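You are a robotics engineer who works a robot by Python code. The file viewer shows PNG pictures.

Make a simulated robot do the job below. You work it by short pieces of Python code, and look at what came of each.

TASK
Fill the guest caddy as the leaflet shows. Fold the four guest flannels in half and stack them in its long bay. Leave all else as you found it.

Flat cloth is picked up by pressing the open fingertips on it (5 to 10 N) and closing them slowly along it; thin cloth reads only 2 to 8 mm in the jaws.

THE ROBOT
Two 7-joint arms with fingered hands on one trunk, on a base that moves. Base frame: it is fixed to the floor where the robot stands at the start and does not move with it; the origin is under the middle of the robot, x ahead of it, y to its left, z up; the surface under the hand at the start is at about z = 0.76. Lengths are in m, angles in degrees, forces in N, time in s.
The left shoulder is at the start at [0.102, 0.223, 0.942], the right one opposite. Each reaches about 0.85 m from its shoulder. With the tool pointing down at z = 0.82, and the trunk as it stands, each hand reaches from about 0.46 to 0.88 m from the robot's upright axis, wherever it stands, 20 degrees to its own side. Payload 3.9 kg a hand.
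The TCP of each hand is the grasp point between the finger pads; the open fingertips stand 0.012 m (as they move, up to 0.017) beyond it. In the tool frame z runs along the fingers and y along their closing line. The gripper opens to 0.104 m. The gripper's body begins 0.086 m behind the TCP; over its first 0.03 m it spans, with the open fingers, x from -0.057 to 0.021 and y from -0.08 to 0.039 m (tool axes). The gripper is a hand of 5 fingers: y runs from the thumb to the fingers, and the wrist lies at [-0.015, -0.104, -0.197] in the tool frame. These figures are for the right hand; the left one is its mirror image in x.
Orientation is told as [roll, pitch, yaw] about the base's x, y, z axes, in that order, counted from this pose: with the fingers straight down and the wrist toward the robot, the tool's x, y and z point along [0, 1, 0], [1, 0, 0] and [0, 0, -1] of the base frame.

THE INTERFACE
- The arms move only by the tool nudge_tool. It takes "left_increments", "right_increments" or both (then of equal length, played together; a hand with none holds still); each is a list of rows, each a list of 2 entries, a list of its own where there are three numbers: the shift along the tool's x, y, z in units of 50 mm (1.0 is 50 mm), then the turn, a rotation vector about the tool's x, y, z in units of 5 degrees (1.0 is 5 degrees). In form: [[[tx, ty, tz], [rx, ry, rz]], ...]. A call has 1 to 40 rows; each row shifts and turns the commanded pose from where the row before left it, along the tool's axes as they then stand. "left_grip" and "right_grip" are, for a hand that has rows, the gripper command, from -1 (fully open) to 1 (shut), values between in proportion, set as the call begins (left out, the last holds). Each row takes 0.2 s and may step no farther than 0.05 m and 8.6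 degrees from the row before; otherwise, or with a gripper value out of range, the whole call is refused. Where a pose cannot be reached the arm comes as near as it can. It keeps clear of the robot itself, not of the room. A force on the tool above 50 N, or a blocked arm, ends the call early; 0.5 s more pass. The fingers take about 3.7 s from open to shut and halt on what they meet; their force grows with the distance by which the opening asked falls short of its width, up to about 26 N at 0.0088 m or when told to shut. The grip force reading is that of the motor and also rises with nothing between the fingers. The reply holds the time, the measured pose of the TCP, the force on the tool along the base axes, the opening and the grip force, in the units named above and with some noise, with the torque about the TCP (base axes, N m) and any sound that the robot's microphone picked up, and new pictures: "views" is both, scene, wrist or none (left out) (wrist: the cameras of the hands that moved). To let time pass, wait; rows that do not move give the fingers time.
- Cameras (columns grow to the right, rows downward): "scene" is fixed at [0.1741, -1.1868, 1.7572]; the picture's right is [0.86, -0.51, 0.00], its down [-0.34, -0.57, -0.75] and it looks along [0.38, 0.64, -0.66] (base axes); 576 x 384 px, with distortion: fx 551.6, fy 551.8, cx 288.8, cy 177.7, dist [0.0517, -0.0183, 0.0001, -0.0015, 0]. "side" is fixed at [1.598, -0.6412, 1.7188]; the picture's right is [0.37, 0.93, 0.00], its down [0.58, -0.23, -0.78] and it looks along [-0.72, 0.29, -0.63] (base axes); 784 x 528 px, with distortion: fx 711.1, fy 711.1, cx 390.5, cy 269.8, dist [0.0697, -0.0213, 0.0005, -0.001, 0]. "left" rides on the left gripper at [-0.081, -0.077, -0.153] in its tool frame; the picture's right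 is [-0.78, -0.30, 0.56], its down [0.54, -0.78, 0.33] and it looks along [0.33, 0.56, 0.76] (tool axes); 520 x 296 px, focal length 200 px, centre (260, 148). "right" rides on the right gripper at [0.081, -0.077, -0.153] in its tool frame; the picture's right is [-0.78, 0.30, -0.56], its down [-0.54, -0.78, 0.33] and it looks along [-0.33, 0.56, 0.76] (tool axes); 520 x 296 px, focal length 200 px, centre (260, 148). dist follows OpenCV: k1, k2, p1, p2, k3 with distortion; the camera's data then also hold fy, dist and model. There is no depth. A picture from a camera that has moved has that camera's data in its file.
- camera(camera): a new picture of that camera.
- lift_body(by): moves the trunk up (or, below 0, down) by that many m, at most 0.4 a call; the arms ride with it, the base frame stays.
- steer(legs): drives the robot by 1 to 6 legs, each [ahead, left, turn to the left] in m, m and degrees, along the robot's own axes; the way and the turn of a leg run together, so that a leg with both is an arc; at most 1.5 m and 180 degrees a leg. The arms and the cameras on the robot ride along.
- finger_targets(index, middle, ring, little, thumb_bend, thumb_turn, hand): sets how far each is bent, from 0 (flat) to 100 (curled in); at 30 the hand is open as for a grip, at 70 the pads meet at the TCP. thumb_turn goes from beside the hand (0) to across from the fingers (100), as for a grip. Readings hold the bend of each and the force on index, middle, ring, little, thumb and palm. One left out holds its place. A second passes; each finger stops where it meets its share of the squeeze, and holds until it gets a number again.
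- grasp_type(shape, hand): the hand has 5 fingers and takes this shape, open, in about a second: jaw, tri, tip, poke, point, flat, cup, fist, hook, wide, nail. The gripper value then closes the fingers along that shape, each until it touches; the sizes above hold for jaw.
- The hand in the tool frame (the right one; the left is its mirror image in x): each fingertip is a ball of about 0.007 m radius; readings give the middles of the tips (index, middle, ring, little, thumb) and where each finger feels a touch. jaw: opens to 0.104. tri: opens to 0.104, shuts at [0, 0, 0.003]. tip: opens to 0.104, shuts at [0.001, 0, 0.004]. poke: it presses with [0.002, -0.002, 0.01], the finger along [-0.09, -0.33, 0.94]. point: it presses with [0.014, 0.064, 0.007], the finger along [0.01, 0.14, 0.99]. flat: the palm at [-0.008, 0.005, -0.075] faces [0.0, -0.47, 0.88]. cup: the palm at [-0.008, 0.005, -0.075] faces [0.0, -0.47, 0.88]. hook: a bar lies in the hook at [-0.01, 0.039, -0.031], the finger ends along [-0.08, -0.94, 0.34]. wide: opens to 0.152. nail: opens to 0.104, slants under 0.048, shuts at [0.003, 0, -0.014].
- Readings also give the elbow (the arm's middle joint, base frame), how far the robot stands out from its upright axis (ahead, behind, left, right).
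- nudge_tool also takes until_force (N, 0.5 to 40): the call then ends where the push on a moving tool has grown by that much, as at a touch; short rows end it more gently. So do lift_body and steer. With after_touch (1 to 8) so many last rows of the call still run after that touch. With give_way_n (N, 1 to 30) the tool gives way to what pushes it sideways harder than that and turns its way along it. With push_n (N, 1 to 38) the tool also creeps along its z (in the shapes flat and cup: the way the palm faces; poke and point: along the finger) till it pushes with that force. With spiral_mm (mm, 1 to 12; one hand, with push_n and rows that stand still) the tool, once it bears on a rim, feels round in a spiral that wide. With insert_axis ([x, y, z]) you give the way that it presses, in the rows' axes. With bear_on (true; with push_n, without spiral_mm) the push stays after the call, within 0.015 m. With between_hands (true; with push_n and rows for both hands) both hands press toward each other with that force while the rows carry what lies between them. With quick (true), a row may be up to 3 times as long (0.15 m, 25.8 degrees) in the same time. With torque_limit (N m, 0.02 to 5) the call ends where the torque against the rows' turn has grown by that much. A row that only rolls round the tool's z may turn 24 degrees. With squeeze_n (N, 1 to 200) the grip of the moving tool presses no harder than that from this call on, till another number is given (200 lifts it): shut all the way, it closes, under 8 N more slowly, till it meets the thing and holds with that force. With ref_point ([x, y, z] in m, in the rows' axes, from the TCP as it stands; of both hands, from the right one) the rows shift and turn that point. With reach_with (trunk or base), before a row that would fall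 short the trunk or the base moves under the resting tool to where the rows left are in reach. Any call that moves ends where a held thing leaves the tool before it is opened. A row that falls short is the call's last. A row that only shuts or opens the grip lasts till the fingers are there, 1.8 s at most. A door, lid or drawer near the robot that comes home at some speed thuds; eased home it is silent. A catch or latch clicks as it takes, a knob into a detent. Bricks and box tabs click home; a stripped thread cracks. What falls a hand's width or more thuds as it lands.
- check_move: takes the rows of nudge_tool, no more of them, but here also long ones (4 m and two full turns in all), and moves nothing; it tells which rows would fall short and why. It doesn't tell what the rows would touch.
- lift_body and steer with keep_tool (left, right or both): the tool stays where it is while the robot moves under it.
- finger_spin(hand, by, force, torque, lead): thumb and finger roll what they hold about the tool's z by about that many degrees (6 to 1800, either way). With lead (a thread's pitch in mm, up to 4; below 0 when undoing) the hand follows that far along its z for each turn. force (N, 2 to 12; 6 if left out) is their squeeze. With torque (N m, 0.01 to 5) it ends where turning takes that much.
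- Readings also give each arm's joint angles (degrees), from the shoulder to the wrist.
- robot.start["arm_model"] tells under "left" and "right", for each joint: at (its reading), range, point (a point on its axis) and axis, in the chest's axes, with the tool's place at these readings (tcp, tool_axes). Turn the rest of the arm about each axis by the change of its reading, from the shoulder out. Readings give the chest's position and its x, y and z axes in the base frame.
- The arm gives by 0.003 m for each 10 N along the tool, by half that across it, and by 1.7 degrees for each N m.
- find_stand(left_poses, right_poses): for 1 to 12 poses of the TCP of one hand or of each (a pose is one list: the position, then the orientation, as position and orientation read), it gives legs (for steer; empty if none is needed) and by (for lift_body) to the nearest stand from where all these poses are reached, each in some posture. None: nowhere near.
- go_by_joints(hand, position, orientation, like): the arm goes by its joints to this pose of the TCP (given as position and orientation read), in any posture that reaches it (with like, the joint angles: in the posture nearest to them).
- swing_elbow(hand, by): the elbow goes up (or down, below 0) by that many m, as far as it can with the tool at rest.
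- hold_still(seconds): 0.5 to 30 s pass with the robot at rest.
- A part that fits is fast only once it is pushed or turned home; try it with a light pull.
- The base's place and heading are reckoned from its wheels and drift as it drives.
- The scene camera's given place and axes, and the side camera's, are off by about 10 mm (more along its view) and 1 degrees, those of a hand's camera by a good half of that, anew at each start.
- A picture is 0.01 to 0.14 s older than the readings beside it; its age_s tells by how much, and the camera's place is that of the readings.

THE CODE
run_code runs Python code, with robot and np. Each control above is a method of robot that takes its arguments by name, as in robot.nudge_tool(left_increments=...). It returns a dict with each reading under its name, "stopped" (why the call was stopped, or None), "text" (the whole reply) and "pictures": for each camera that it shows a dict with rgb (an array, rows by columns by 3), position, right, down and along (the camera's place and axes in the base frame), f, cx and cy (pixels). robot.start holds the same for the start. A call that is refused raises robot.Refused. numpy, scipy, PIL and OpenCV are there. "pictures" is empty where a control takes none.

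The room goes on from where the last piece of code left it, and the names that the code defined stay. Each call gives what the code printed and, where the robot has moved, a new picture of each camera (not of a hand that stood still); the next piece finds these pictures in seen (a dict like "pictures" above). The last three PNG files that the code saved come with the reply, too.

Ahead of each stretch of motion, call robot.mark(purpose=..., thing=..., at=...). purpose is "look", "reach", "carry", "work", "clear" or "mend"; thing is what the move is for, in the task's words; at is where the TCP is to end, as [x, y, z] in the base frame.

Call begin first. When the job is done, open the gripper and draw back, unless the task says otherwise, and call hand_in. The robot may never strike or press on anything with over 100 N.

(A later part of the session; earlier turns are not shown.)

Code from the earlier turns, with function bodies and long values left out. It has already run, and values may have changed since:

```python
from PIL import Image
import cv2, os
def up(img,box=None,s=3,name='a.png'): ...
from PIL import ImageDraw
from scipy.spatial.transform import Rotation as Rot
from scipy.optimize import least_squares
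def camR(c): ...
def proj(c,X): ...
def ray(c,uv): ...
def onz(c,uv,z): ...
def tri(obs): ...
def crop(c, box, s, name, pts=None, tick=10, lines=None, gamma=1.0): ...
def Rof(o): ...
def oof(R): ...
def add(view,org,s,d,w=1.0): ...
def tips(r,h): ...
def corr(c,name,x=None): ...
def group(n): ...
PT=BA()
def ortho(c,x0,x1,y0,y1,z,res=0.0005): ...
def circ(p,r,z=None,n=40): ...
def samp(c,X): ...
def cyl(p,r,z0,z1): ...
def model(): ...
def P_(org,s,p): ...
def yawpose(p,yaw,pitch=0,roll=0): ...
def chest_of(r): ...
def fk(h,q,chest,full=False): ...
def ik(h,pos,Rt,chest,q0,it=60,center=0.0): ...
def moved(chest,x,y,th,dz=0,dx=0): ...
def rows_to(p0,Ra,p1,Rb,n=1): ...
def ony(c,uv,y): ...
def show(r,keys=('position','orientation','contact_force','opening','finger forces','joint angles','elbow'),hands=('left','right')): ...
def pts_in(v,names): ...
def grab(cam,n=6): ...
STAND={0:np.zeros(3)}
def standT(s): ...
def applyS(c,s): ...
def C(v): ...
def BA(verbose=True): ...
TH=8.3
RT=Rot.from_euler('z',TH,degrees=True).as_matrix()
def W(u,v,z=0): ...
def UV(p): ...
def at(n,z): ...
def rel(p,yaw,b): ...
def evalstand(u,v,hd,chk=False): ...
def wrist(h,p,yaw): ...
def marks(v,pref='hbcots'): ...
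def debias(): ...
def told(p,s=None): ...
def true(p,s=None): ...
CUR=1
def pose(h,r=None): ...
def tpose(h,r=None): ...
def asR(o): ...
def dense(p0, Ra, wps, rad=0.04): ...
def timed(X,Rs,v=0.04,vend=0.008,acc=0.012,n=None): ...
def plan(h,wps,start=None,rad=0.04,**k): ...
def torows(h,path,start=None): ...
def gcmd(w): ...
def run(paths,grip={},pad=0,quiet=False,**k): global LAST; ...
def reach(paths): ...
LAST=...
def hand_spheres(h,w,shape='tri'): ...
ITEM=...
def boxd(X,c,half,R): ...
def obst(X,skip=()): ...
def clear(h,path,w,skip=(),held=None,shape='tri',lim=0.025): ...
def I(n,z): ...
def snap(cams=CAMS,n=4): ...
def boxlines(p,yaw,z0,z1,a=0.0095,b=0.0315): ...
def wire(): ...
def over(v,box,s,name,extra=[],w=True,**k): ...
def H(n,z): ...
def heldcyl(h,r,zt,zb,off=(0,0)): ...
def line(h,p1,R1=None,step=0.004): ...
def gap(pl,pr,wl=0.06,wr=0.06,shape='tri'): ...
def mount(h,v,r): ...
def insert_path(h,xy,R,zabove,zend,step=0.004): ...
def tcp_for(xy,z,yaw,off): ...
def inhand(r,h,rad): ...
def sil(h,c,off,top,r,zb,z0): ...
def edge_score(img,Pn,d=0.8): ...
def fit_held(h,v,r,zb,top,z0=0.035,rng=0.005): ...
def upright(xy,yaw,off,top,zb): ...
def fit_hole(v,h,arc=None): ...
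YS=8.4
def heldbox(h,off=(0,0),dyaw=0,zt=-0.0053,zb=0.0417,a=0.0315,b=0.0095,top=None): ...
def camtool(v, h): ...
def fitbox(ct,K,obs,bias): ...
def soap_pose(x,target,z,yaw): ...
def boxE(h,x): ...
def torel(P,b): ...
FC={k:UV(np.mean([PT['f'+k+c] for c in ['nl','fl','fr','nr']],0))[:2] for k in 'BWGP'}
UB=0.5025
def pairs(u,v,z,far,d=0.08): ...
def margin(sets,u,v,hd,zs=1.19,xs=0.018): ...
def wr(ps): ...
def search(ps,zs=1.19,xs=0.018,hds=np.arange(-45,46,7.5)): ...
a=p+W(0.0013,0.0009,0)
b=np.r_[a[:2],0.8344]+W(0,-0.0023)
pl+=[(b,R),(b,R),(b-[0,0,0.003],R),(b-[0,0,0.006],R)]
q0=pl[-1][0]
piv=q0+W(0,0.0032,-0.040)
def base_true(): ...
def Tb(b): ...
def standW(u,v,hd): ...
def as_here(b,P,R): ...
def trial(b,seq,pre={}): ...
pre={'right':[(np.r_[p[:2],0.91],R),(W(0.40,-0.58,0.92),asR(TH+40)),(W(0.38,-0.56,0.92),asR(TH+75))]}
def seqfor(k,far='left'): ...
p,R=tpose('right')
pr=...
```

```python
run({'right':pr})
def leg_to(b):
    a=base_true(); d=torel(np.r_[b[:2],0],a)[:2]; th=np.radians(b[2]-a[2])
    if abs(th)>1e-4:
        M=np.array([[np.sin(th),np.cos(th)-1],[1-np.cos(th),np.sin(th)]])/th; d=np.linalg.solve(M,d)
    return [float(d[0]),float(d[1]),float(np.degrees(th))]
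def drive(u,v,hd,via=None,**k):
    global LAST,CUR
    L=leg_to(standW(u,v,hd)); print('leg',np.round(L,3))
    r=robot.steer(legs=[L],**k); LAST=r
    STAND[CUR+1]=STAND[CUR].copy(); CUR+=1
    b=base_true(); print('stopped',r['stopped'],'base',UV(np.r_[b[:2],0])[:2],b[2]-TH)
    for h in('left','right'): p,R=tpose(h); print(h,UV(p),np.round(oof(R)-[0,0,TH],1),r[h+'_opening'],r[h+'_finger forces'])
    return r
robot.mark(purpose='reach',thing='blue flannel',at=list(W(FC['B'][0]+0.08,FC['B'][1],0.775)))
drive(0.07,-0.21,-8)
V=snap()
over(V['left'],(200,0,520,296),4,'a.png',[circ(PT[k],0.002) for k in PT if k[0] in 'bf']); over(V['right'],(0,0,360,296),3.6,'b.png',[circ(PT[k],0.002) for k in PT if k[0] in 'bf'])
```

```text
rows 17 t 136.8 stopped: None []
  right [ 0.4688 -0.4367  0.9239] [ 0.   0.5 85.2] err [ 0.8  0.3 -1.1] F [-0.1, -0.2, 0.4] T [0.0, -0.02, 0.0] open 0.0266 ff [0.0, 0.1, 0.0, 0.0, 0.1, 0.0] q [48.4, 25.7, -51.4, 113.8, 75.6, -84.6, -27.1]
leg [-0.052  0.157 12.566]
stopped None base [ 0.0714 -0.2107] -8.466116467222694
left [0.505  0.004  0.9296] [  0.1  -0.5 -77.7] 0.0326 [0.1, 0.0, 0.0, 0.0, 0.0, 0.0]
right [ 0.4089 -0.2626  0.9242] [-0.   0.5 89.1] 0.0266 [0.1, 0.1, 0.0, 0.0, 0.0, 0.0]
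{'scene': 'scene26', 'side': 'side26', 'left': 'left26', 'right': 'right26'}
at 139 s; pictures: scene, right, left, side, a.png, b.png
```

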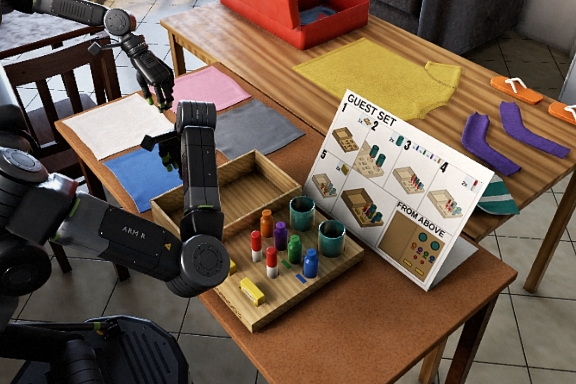

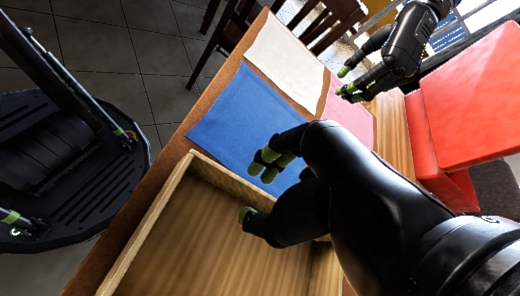

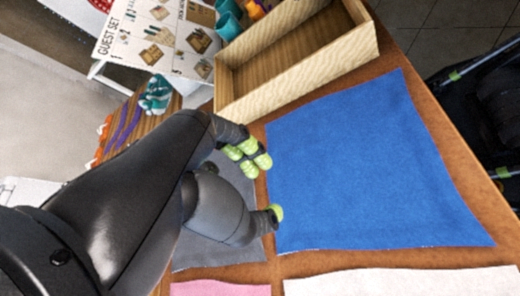

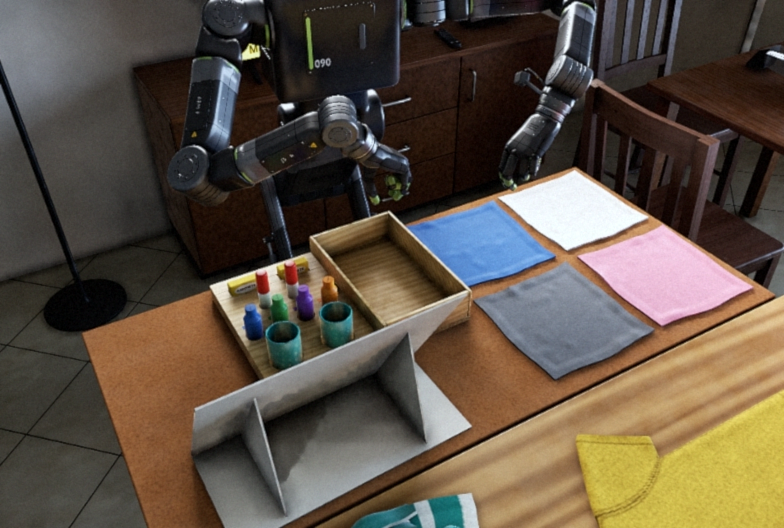

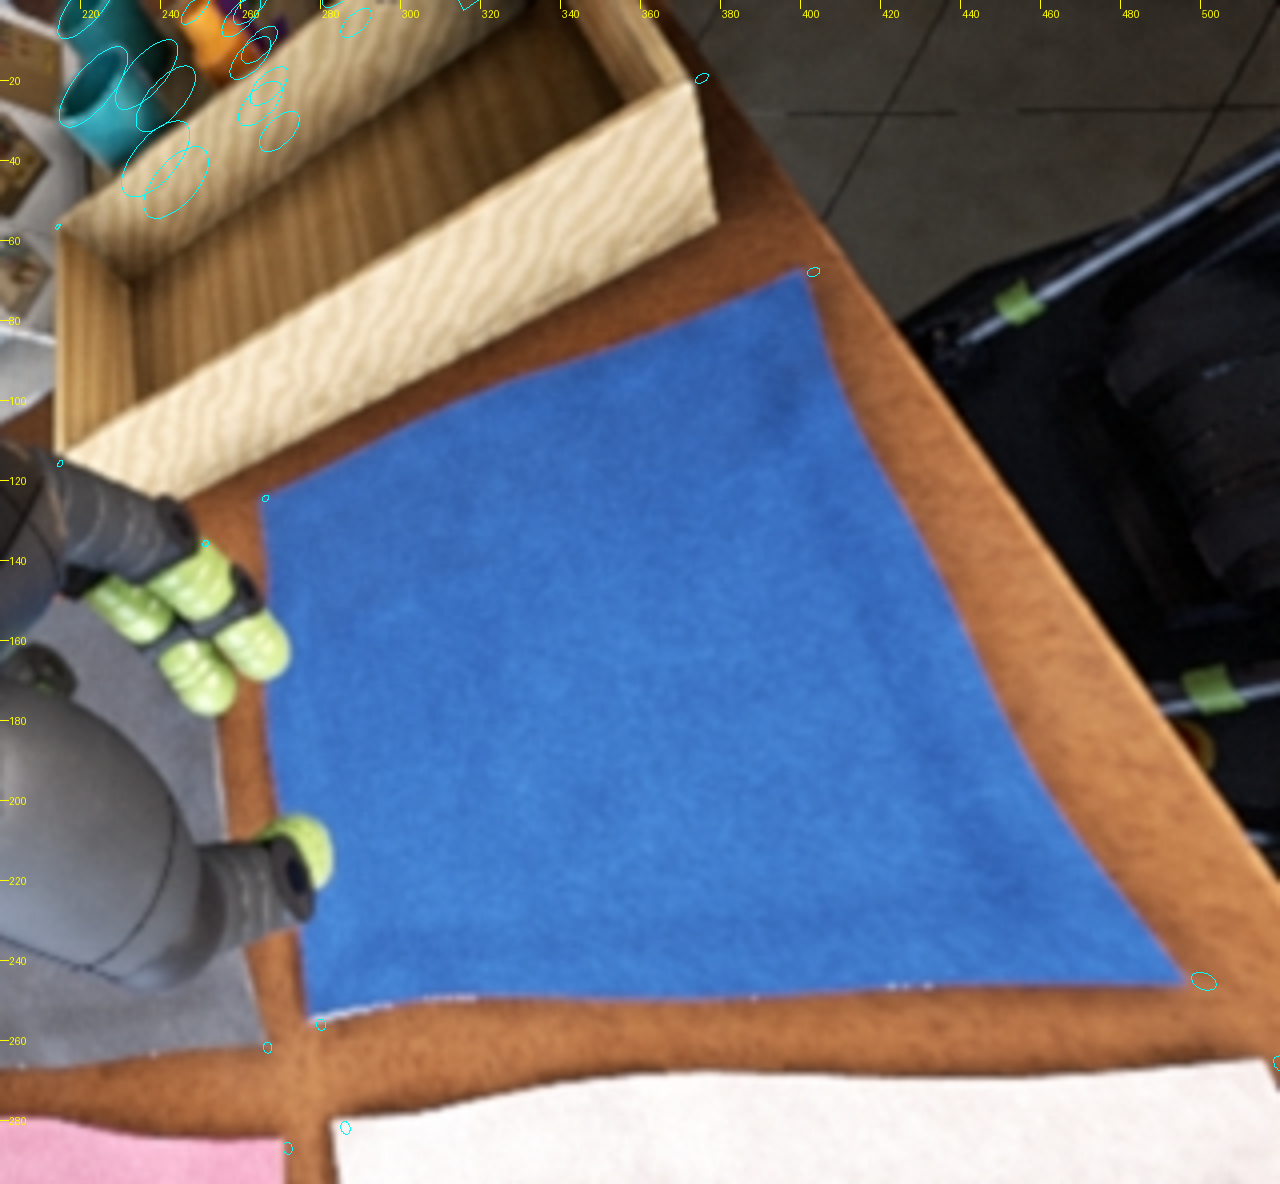

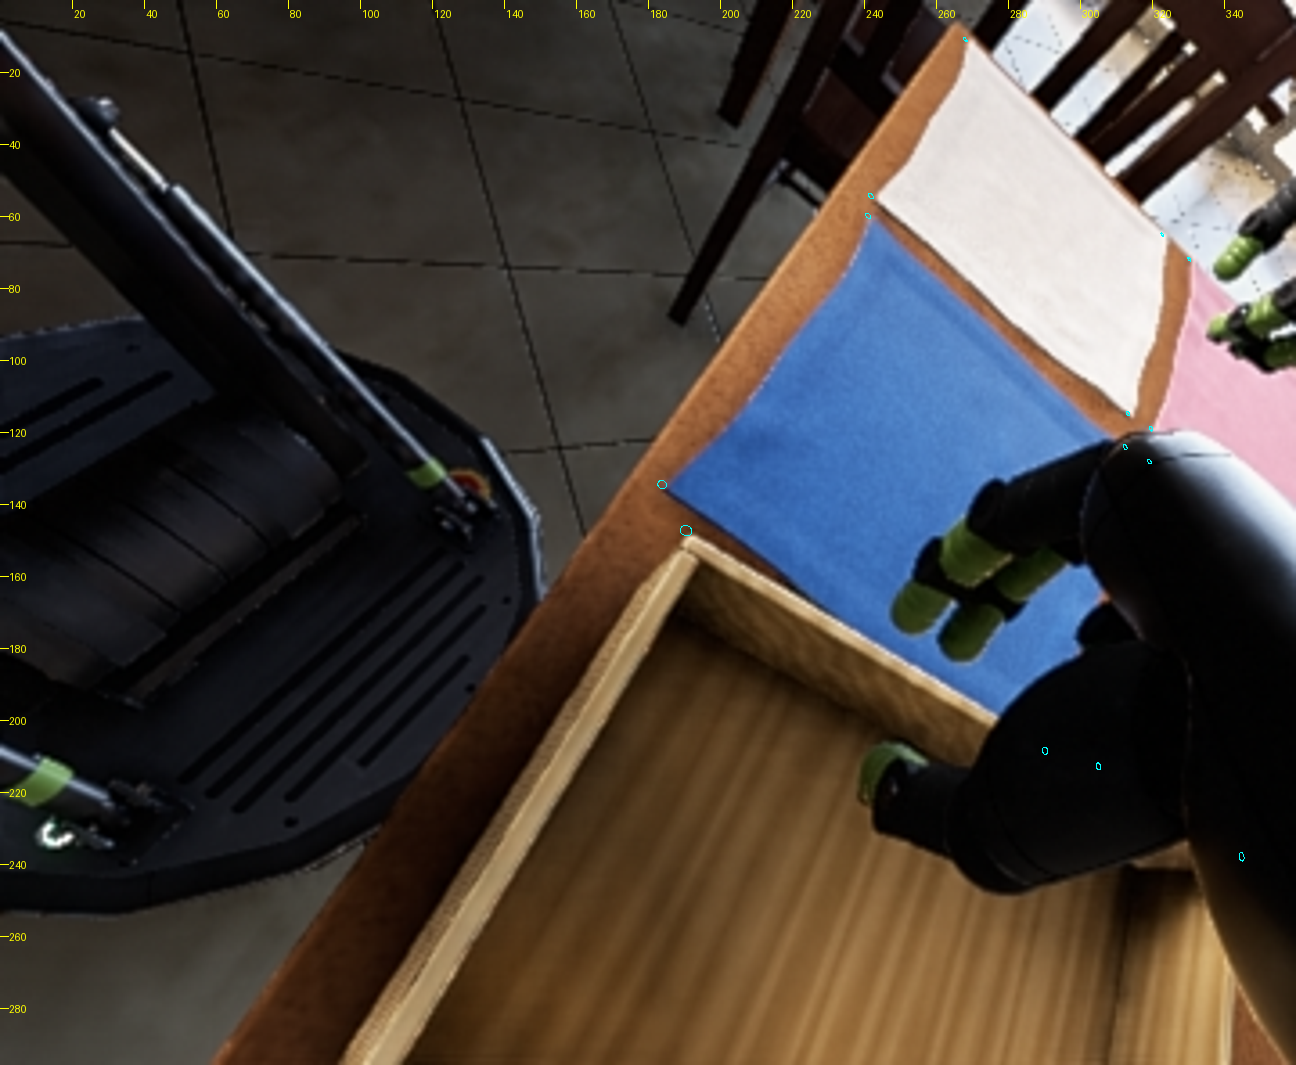

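```python
def register(obs):
    # obs: list of (view, org, scale, {name:px})
    def f(s):
        STAND[CUR]=s; out=[]
        for v,org,sc_,d in obs:
            c=C(v)
            for k,p in d.items(): out+=list(proj(c,PT[k])[0]-P_(org,sc_,p))
        return np.array(out)
    s0=STAND[CUR].copy(); s=least_squares(f,s0,x_scale=1e-3,loss='soft_l1'); STAND[CUR]=s.x
    print('stand change',np.round((s.x-s0)*[1000,1000,57.3],2),'rms',np.sqrt(np.mean(f(s.x)**2)))
register([('left26',(200,0),4,dict(fBnr=(803,267),fBnl=(1190,986),fBfl=(308,1020),fBfr=(259,499),fWfr=(331,1122),fWnr=(1266,1058),fGnl=(264,1043),fPnr=(285,1140),bnl=(693,80),bfl=(56,460))),
 ('right26',(0,0),3.6,dict(fBnr=(665,489),fBnl=(871,220),fWnr=(875,200),fWnl=(968,42),fWfr=(1133,416),bnl=(692,534)))])
print(UV(true(LAST['right_elbow'])),UV(true(LAST['left_elbow'])))
def top_view(v,u0,u1,v0,v1,z,res=0.001,name=None,grid=0.05,lines=[],gamma=1):
    c=C(v); us=np.arange(u1,u0,-res); vs=np.arange(v1,v0,-res); Vv,Uu=np.meshgrid(vs,us)
    X=np.c_[Uu.ravel(),Vv.ravel(),np.full(Uu.size,z)]@RT.T; uv=proj(c,X)-0.5
    uv[((X-c['position'])@c['along'])<0.01]=-10
    img=cv2.remap(c['rgb'],uv[:,0].reshape(Uu.shape).astype(np.float32),uv[:,1].reshape(Uu.shape).astype(np.float32),cv2.INTER_CUBIC)
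    if gamma!=1: img=(255*(img/255.)**gamma).astype(np.uint8)
    im=Image.fromarray(img); d=ImageDraw.Draw(im)
    for u in np.arange(np.ceil(u0/grid)*grid,u1,grid):
        d.text((2,(u1-u)/res-5),'%.2f'%u,fill=(255,255,0))
        for vv in np.arange(np.ceil(v0/grid)*grid,v1,grid):
            x_,y_=(v1-vv)/res,(u1-u)/res; d.line([(x_-2,y_),(x_+2,y_)],fill=(255,255,0)); d.line([(x_,y_-2),(x_,y_+2)],fill=(255,255,0))
    for vv in np.arange(np.ceil(v0/grid)*grid,v1,grid): d.text(((v1-vv)/res-12,2),'%.2f'%vv,fill=(255,255,0))
    for L in lines: d.line([((v1-q[1])/res,(u1-q[0])/res) for q in L],fill=(0,255,255))
    if name: im.save(name)
    return im
top_view('side26',0.30,0.92,-0.42,0.38,0.766,0.0007,'a.png')
top_view('left26',0.30,0.64,-0.24,0.12,0.766,0.0005,'b.png')
```

```text
stand change [-1.67  1.29  0.14] rms 0.7833096411042427
[ 0.2629 -0.5922  0.995 ] [0.2694 0.2985 1.208 ]
at 139 s; pictures: a.png, b.png
```

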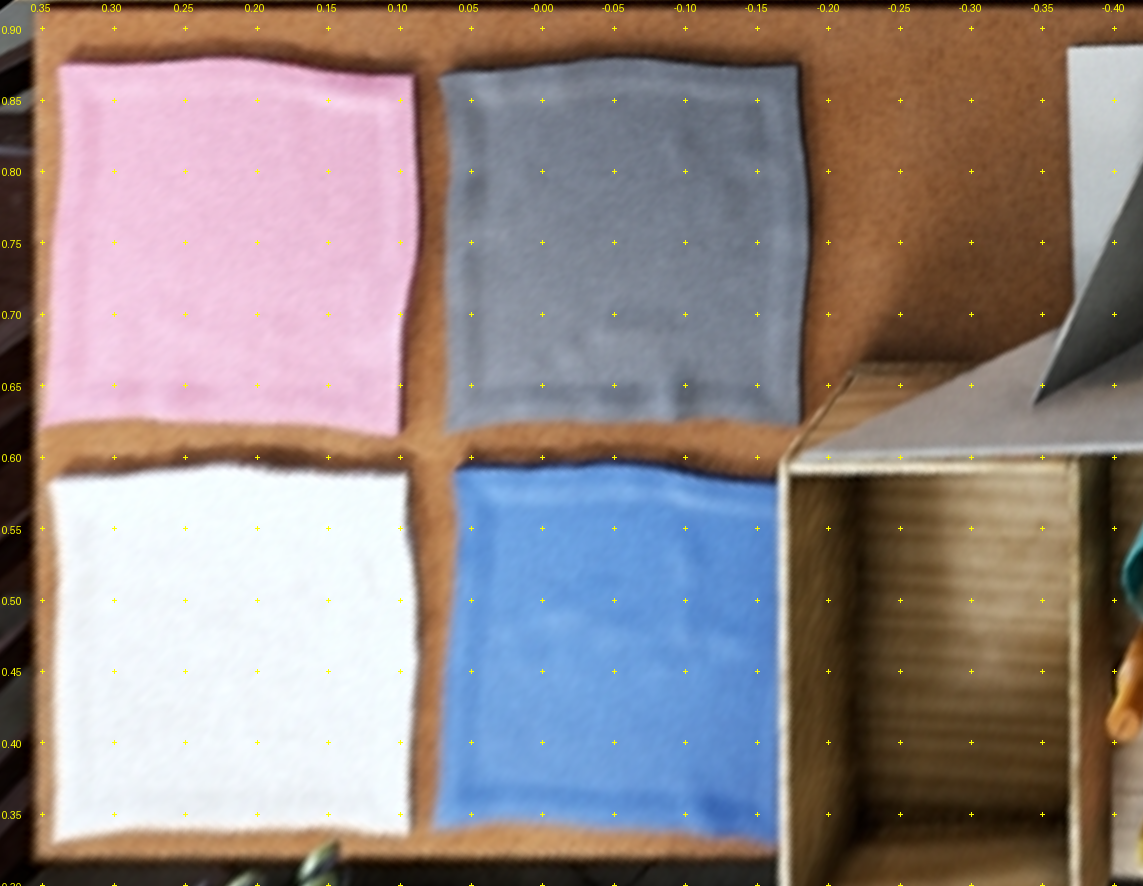

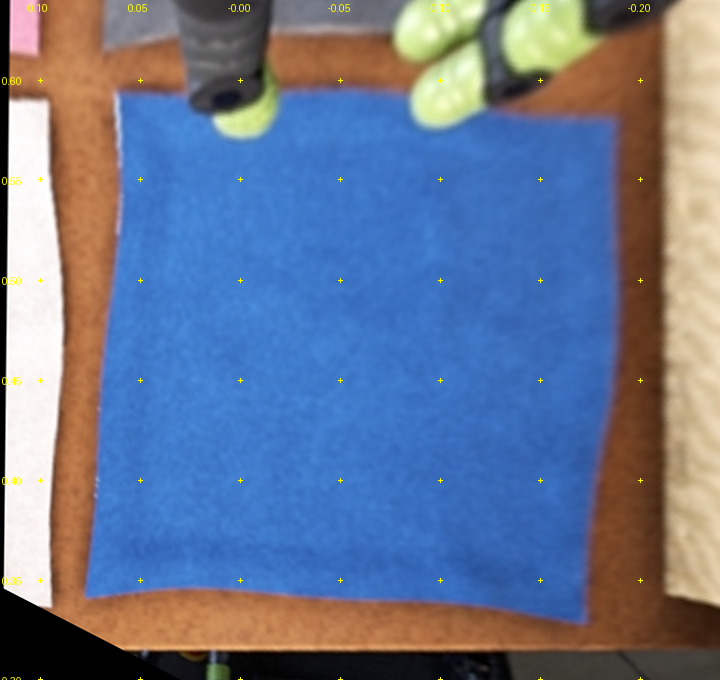

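```python
def pair(u,v,z,ang=0,d=0.08,tilt=0,far='left'):
    # tilt>0: wrists lean to the left (+v), fingertips point to the right
    Q=Rot.from_euler('z',TH+ang,degrees=True).as_matrix(); e=Q[:,0]; c=W(u,v,z); s=1 if far=='left' else -1
    T=Rot.from_rotvec(-e*np.radians(tilt)).as_matrix()
    return {'left':(c+s*d*e,T@asR(TH+ang-90)),'right':(c-s*d*e,T@asR(TH+ang+90))}
def plan2(seq,**k):
    D={h:dense(*tpose(h),[s[h]+tuple(s.get('rad',())) for s in seq],k.get('rad',0.04)) for h in('left','right')}
    kk={a:b for a,b in k.items() if a!='rad'}
    n=max(len(timed(*D[h],**kk)) for h in D)
    return {h:timed(*D[h],**{**kk,'n':n}) for h in D}
def check2(P,w=0.05):
    for h in P: clear(h,P[h],w,skip=('table',))
    gap(P['left'],P['right'],w,w); reach(P)
FB=(0.464,-0.0565,-3.5)
P=plan2([pair(FB[0],FB[1],0.90,FB[2]),pair(FB[0],FB[1],0.783,FB[2])],rad=0.05)
check2(P)
```

```text
left clear {} of 11
right clear {} of 11
hand gap 0.037 6
n 11 ['every row is in reach']
at 139 s; pictures: scene, side
```

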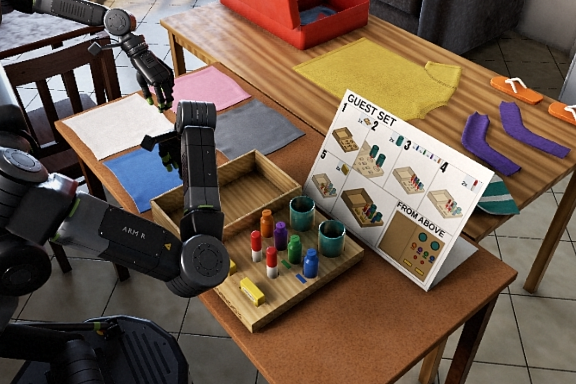

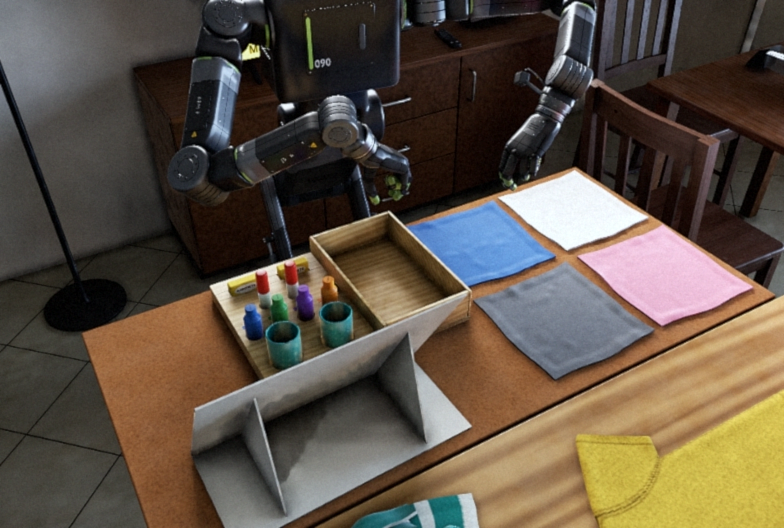

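```python
robot.mark(purpose='reach',thing='blue flannel',at=list(P['left'][-1][0]))
run(P,grip={'left':0.05,'right':0.05})
print('elbows',UV(true(LAST['right_elbow'])),UV(true(LAST['left_elbow'])))
r=run({'left':[],'right':[]},pad=6,push_n=6)
for h in('left','right'): print(r[h+'_fingertips'],r.get(h+'_touch'),r.get(h+'_mean force'))
```

```text
rows 11 t 141.9 stopped: None []
  left [0.5472 0.017  0.7826] [  0.    0.2 -85.1] err [ 0.2 -0.7 -0.4] F [-0.2, 0.2, 0.5] T [-0.01, -0.03, 0.03] open 0.0496 ff [0.0, 0.1, 0.0, 0.1, 0.0, 0.0] q [80.1, 49.2, -112.1, 84.1, 127.6, -40.4, -76.3]
  right [0.3884 0.0036 0.783 ] [-0.1  0.1 94.8] err [ 0.8 -0.8  0. ] F [0.1, 0.1, 0.1] T [-0.03, 0.02, 0.03] open 0.0458 ff [0.0, 0.0, 0.1, 0.0, 0.0, 0.0] q [46.0, -0.7, -78.7, 87.3, 53.1, -60.6, -16.2]
elbows [ 0.287  -0.4431  0.962 ] [0.3705 0.2097 1.14  ]
rows 6 t 143.7 stopped: None []
  left [0.5468 0.0163 0.774 ] [  0.1   0.  -85.2] err None F [-1.5, 0.9, 6.3] T [-0.05, 0.01, -0.04] open 0.0502 ff [0.0, 0.1, 0.1, 0.0, 0.0, 0.1] q [78.4, 48.7, -111.3, 82.8, 127.9, -40.2, -77.7]
  right [0.3878 0.0043 0.7739] [-0.3 -0.1 94.8] err None F [1.4, -1.1, 3.5] T [0.04, 0.02, 0.03] open 0.05 ff [0.0, 0.0, 0.0, 0.0, 0.0, 0.0] q [45.2, -0.9, -79.0, 86.1, 52.8, -59.3, -17.1]
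[[-0.0089, 0.031, 0.0039], [0.0087, 0.0314, 0.0023], [0.0245, -0.0074, -0.0559], [0.0367, -0.008, -0.0617], [0.0005, -0.0343, 0.0027]] None [-0.59, 0.38, 2.79]
[[0.0094, 0.0308, 0.0039], [-0.0091, 0.0307, 0.0023], [-0.0249, -0.0076, -0.0549], [-0.0361, -0.0081, -0.0618], [-0.0009, -0.0343, 0.0022]] None [0.65, -0.41, 1.91]
at 144 s; pictures: scene, right, left, side
```

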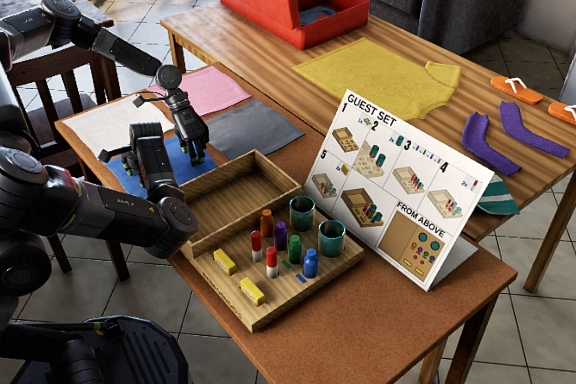

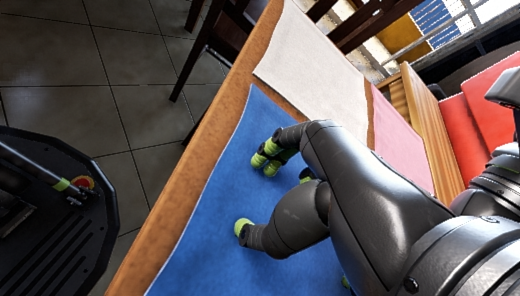

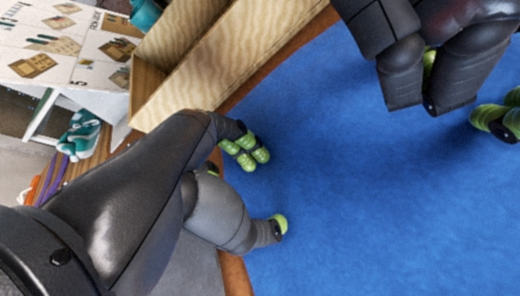

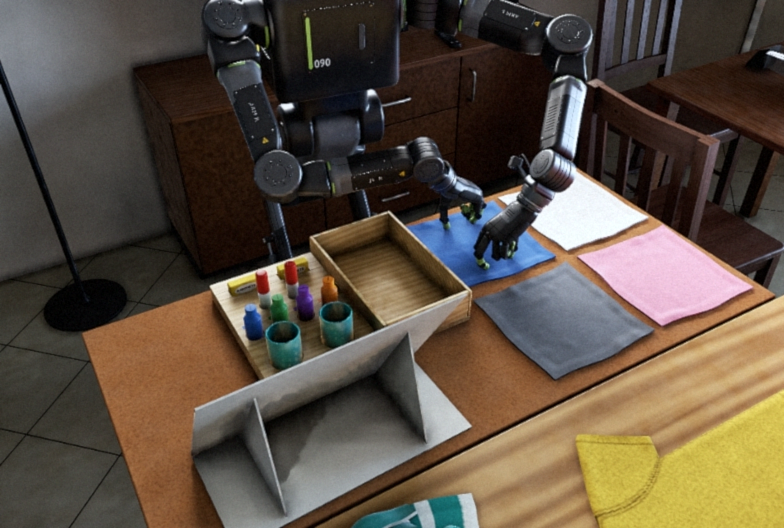

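```python
robot.mark(purpose='work',thing='blue flannel',at=list(tpose('left')[0]))
r=run({'left':[],'right':[]},pad=4,push_n=7.5)
for h in('left','right'): print(r[h+'_fingertips'])
r=run({'left':[],'right':[]},pad=11,push_n=7.5,grip={'left':0,'right':0},squeeze_n=15)
for h in('left','right'): print(r[h+'_fingertips'],r.get(h+'_touch'),r[h+'_finger_force'])
```

```text
rows 4 t 145.0 stopped: None []
  left [0.5467 0.0168 0.7743] [  0.1   0.  -85.2] err None F [-2.2, 1.6, 7.8] T [-0.13, 0.01, -0.01] open 0.0492 ff [0.0, 0.0, 0.1, 0.1, 0.1, 0.0] q [78.4, 48.7, -111.2, 82.7, 127.9, -40.3, -77.8]
  right [0.388  0.0041 0.7736] [-0.3 -0.1 95. ] err None F [1.6, -2.7, 7.2] T [0.02, -0.01, 0.08] open 0.0498 ff [0.0, 0.0, 0.0, 0.0, 0.0, 0.1] q [45.3, -0.9, -79.0, 85.9, 53.0, -59.3, -17.4]
[[-0.0091, 0.0319, 0.0036], [0.0089, 0.032, 0.0038], [0.0245, -0.0074, -0.0559], [0.0367, -0.008, -0.0617], [-0.0001, -0.0329, 0.0023]]
[[0.0091, 0.033, 0.0037], [-0.009, 0.0319, 0.0043], [-0.0249, -0.0076, -0.0549], [-0.0361, -0.0081, -0.0618], [-0.0002, -0.0331, 0.0034]]
rows 11 t 149.8 stopped: None []
  left [0.5482 0.0152 0.7733] [  0.2  -0.3 -85. ] err None F [1.7, -3.0, 7.8] T [-0.15, 0.03, 0.08] open 0.0144 ff [0.0, 0.0, 0.0, 0.0, 0.0, 0.0] q [78.0, 48.6, -110.8, 82.6, 128.0, -40.1, -77.8]
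  right [0.3875 0.007  0.7741] [-0.2 -0.7 94.8] err None F [1.0, 5.6, 7.2] T [0.11, 0.05, -0.03] open 0.0064 ff [0.0, 0.0, 0.1, 0.1, 0.0, 0.0] q [45.1, -1.0, -79.0, 85.9, 52.9, -58.8, -17.3]
[[-0.0091, 0.0154, 0.0042], [0.0088, 0.0146, 0.0017], [0.0255, -0.0038, -0.0653], [0.0382, -0.0061, -0.0702], [-0.0021, 0.0004, -0.0014]] None 15.0
[[0.0078, 0.0101, 0.0047], [-0.0086, 0.0078, 0.0039], [-0.0246, -0.0038, -0.0658], [-0.0366, -0.0049, -0.0705], [0.0005, -0.0078, 0.0018]] None 14.5
at 150 s; pictures: scene, right, left, side
```

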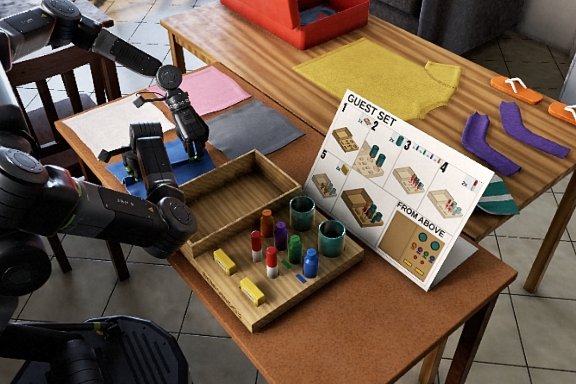

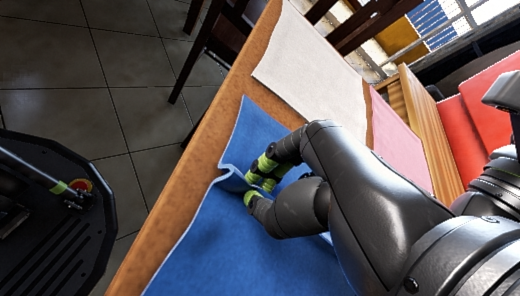

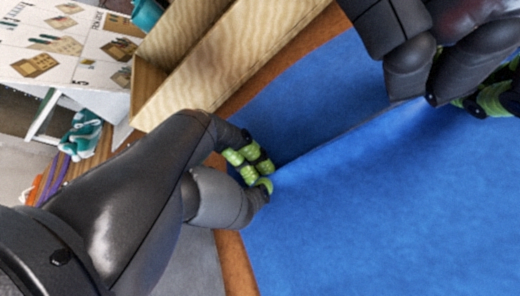

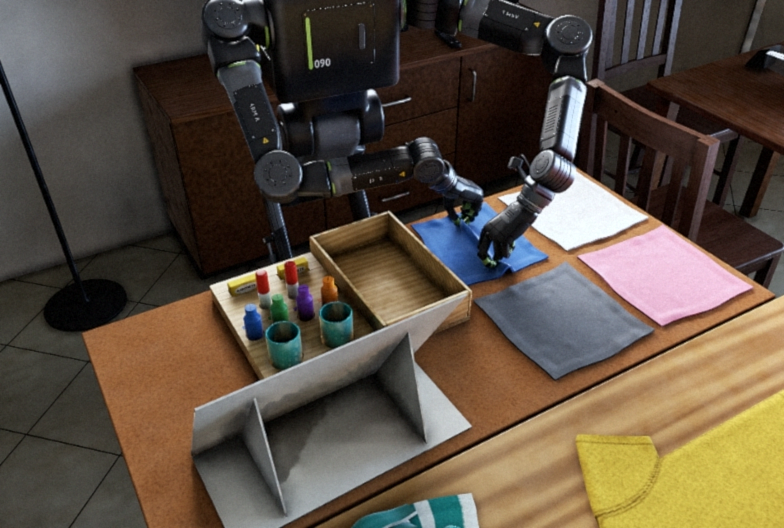

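```python
V=snap()
crop(C(V['left']),(200,80,460,260),5,'a.png',tick=20,gamma=0.8); crop(C(V['right']),(170,90,370,260),6,'b.png',tick=20,gamma=0.7); crop(C(V['side']),(400,170,580,300),7,'c.png',tick=20,gamma=0.7)
```

```text
{'scene': 'scene27', 'side': 'side27', 'left': 'left27', 'right': 'right27'}
at 150 s; pictures: a.png, b.png, c.png
```

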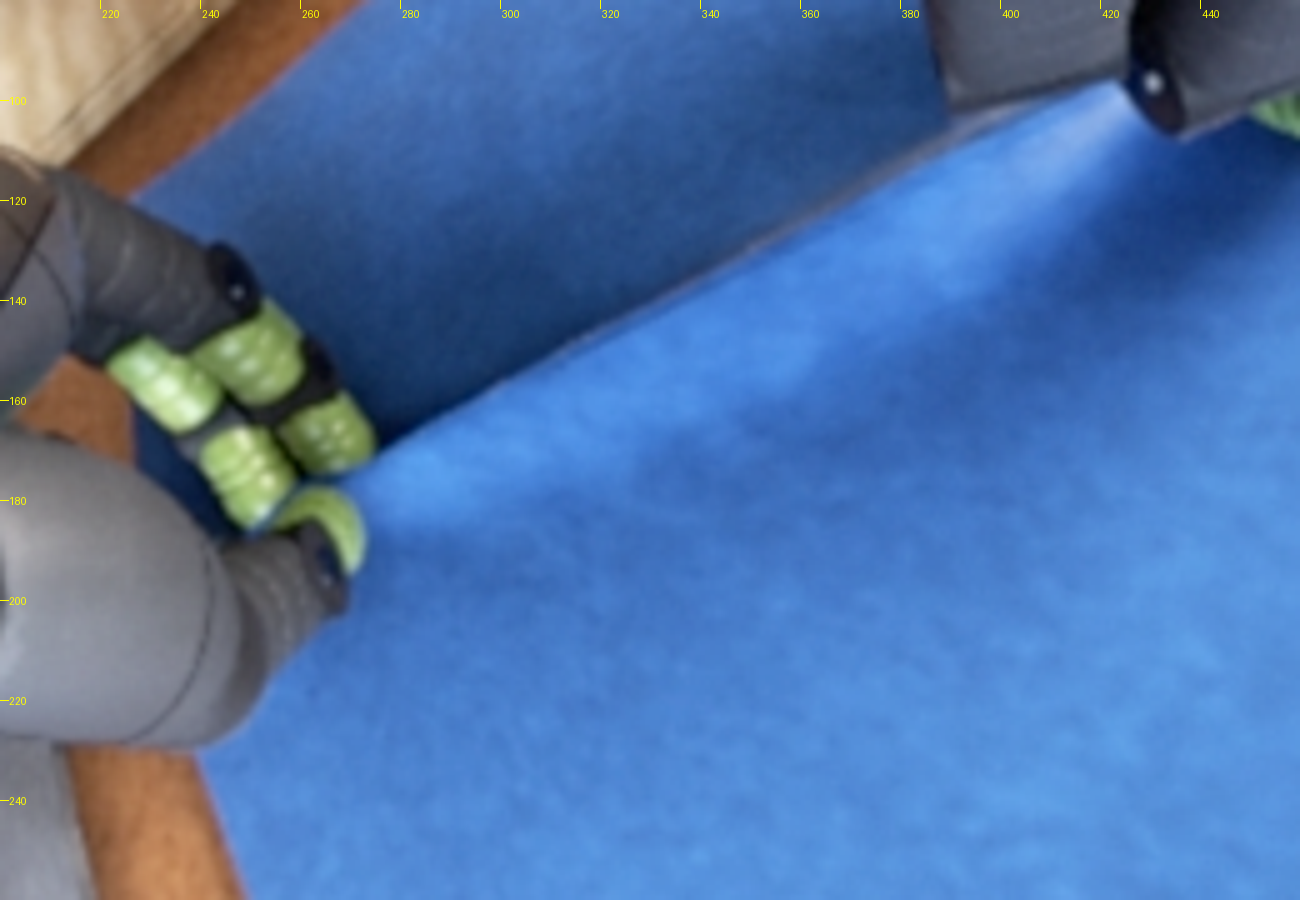

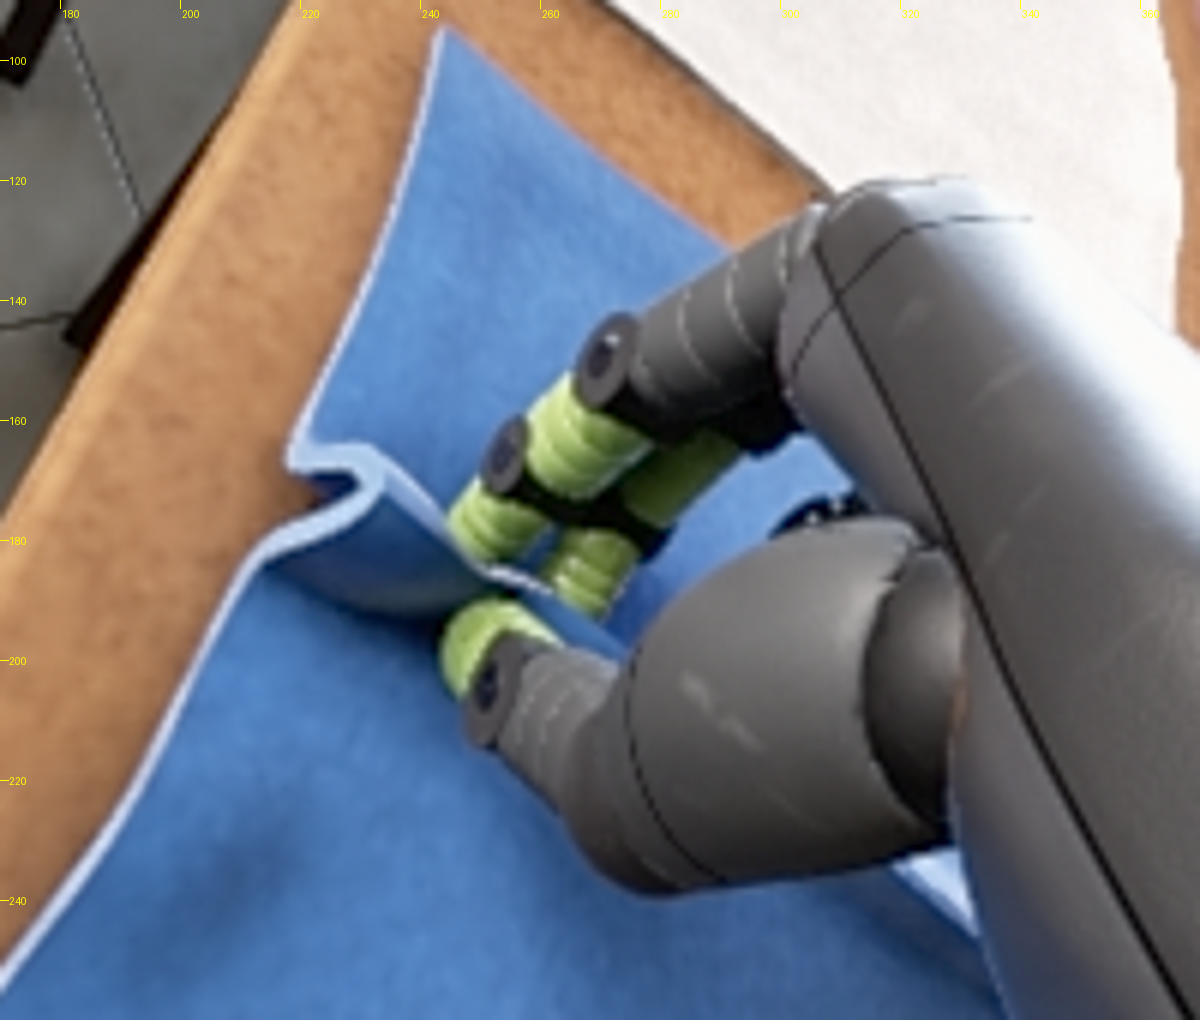

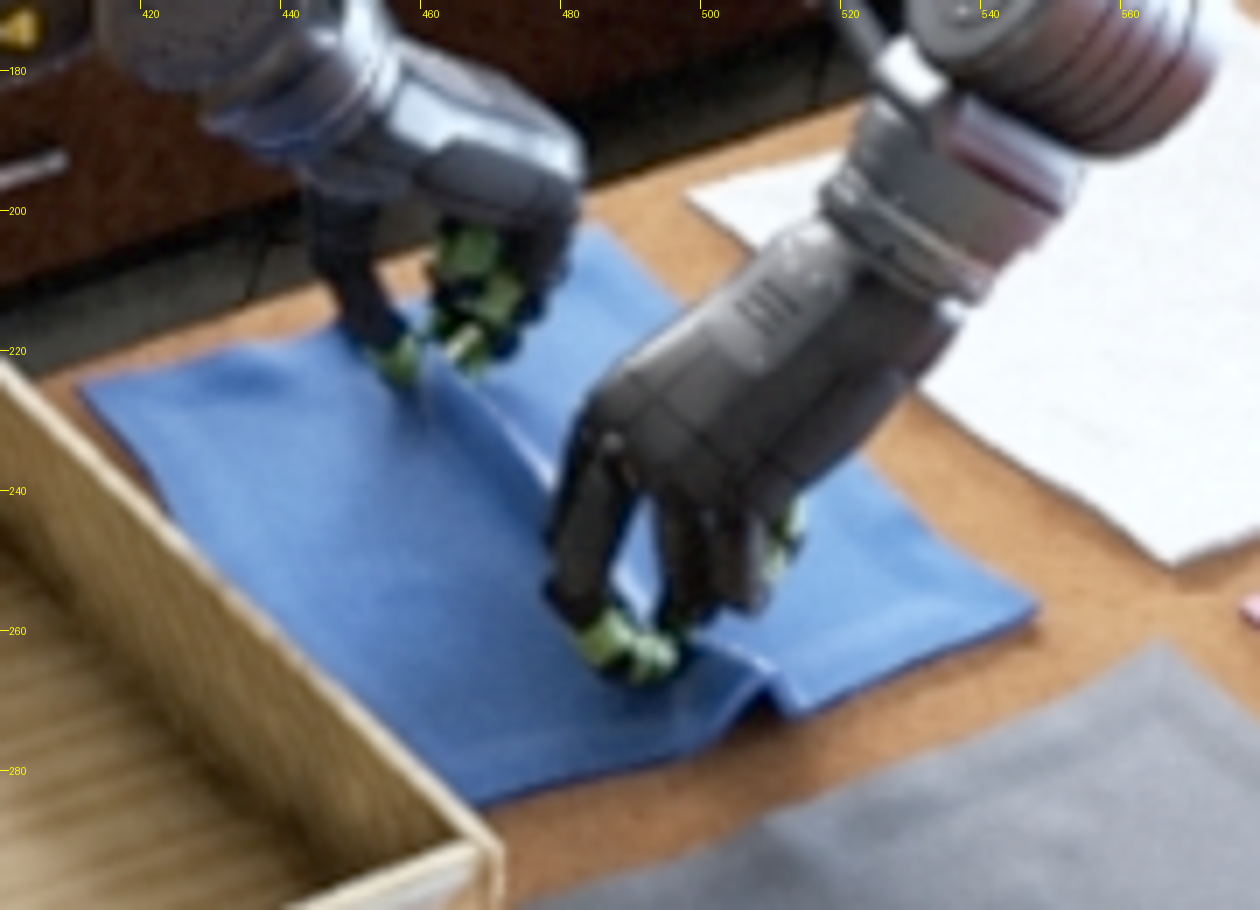

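```python
def up2(dz,step=0.006,dv=0):
    return {h:line(h,tpose(h)[0]+W(0,dv,dz),step=step) for h in('left','right')}
robot.mark(purpose='work',thing='blue flannel',at=list(tpose('left')[0]+[0,0,0.18]))
r=run(up2(0.04,0.005))
for h in('left','right'): print(r[h+'_fingertips'],r[h+'_finger_force'])
V=snap(['side','left'])
crop(C(V['side']),(400,150,580,300),6,'c.png',tick=20,gamma=0.7)
```

```text
rows 9 t 152.0 stopped: None []
  left [0.5472 0.0171 0.8087] [  0.    0.2 -85.1] err [-1.   1.9 -4.6] F [0.2, 0.2, 0.0] T [-0.03, 0.03, 0.0] open 0.011 ff [0.1, 0.1, 0.0, 0.0, 0.0, 0.0] q [82.6, 51.1, -110.8, 87.2, 125.3, -42.6, -72.6]
  right [0.388  0.0045 0.8081] [-0.1  0.1 94.8] err [ 0.5 -2.5 -6. ] F [0.0, 0.0, -0.2] T [0.01, 0.0, 0.0] open 0.0044 ff [0.1, 0.1, 0.0, 0.1, 0.0, 0.0] q [47.6, -1.0, -77.3, 90.2, 53.6, -63.7, -14.0]
[[-0.0086, 0.0143, 0.0034], [0.0092, 0.0136, 0.002], [0.0255, -0.0038, -0.0653], [0.0382, -0.0061, -0.0702], [-0.0019, 0.0001, -0.0003]] 15.0
[[0.0093, 0.0079, 0.004], [-0.0093, 0.0064, 0.0031], [-0.0246, -0.0038, -0.0658], [-0.0366, -0.0049, -0.0705], [0.0013, -0.0077, 0.002]] 15.2
{'side': 'side28', 'left': 'left28'}
at 152 s; pictures: scene, right, left, side, c.png
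```

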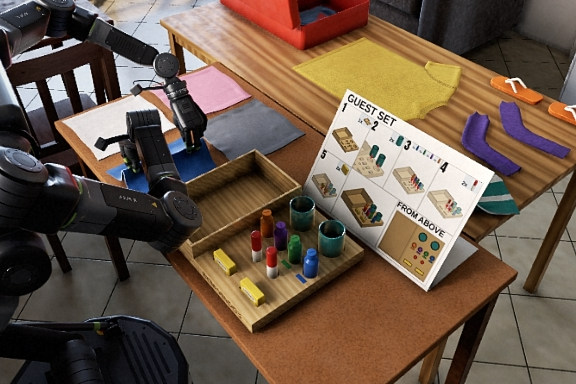

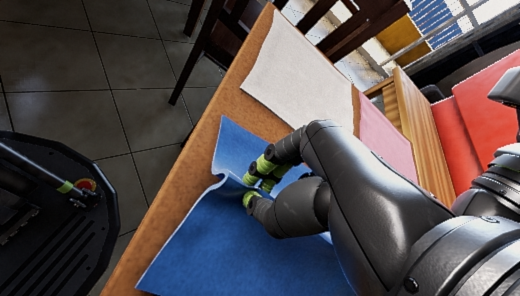

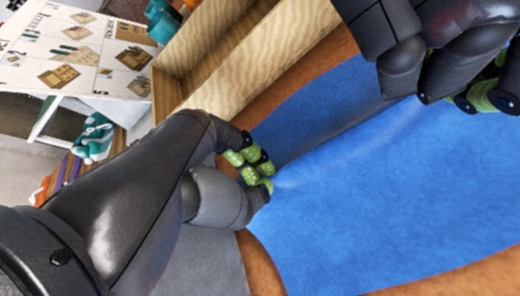

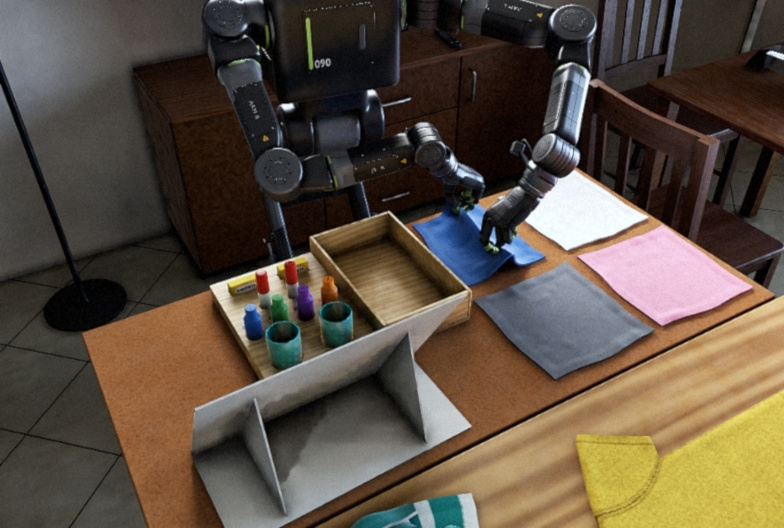

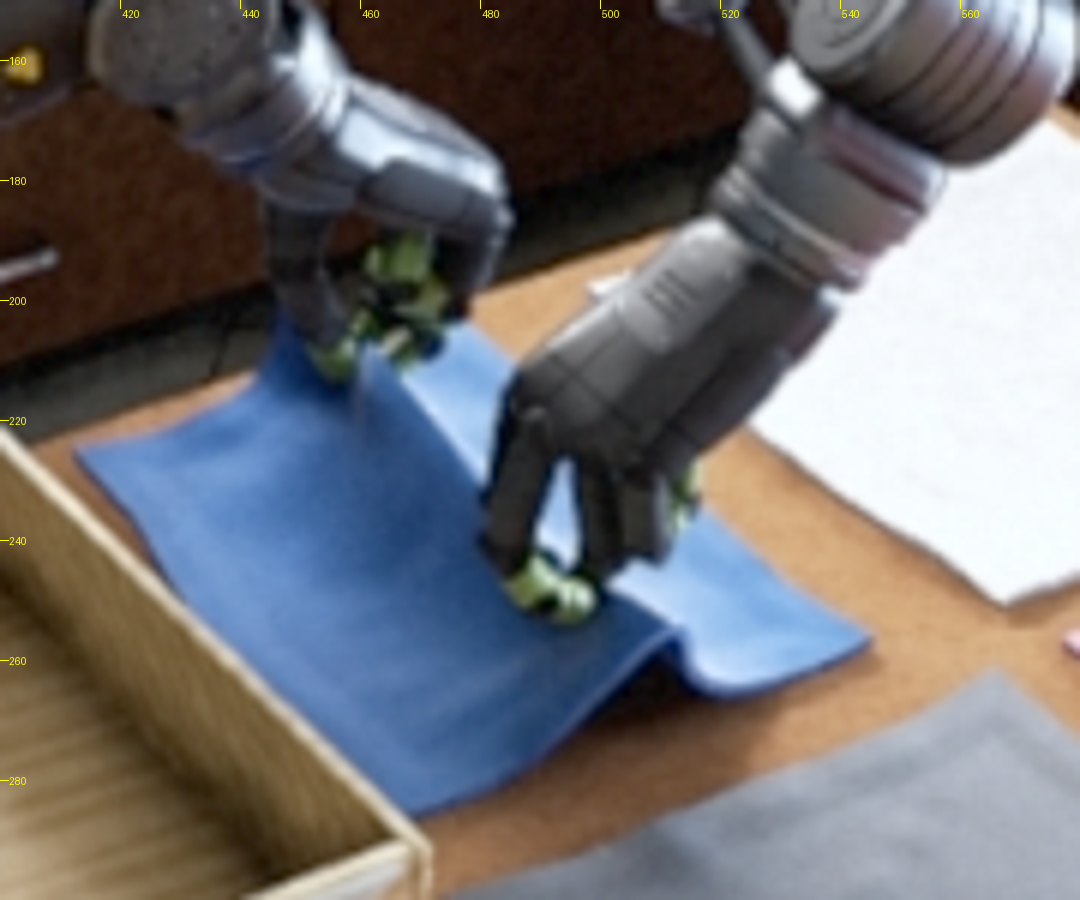

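```python
P=plan2([pair(FB[0]+0.01,FB[1]-0.005,0.965,-2.5)],v=0.02)
r=run(P)
for h in('left','right'): print(r[h+'_fingertips'],r[h+'_finger_force'])
V=snap()
crop(C(V['side']),(380,80,600,300),5,'a.png',tick=20,gamma=0.7); crop(C(V['scene']),(70,40,270,220),5,'b.png',tick=20,gamma=0.7)
```

```text
rows 9 t 156.0 stopped: None []
  left [0.5569 0.016  0.9649] [ -0.3  -0.3 -84.2] err [-0.6  0.4 -0.1] F [-0.1, 0.2, 0.1] T [-0.01, -0.01, 0.03] open 0.011 ff [0.0, 0.0, 0.1, 0.0, 0.1, 0.1] q [101.4, 55.6, -109.0, 94.6, 127.0, -56.0, -59.6]
  right [ 0.3984 -0.0004  0.9652] [-0.1  0.1 95.8] err [0.  0.2 0.2] F [0.1, 0.2, -0.1] T [-0.03, 0.01, 0.02] open 0.0044 ff [0.0, 0.1, 0.1, 0.0, 0.1, 0.1] q [68.8, -1.3, -73.5, 98.7, 70.3, -72.0, -2.5]
[[-0.0086, 0.0143, 0.0034], [0.0092, 0.0136, 0.002], [0.0255, -0.0038, -0.0653], [0.0382, -0.0061, -0.0702], [-0.0019, 0.0001, -0.0003]] 15.1
[[0.0083, 0.0072, 0.0038], [-0.0093, 0.0064, 0.0031], [-0.0246, -0.0038, -0.0658], [-0.0366, -0.0049, -0.0705], [0.0013, -0.0077, 0.002]] 15.5
{'scene': 'scene29', 'side': 'side29', 'left': 'left29', 'right': 'right29'}
at 156 s; pictures: scene, right, left, side, a.png, b.png
```

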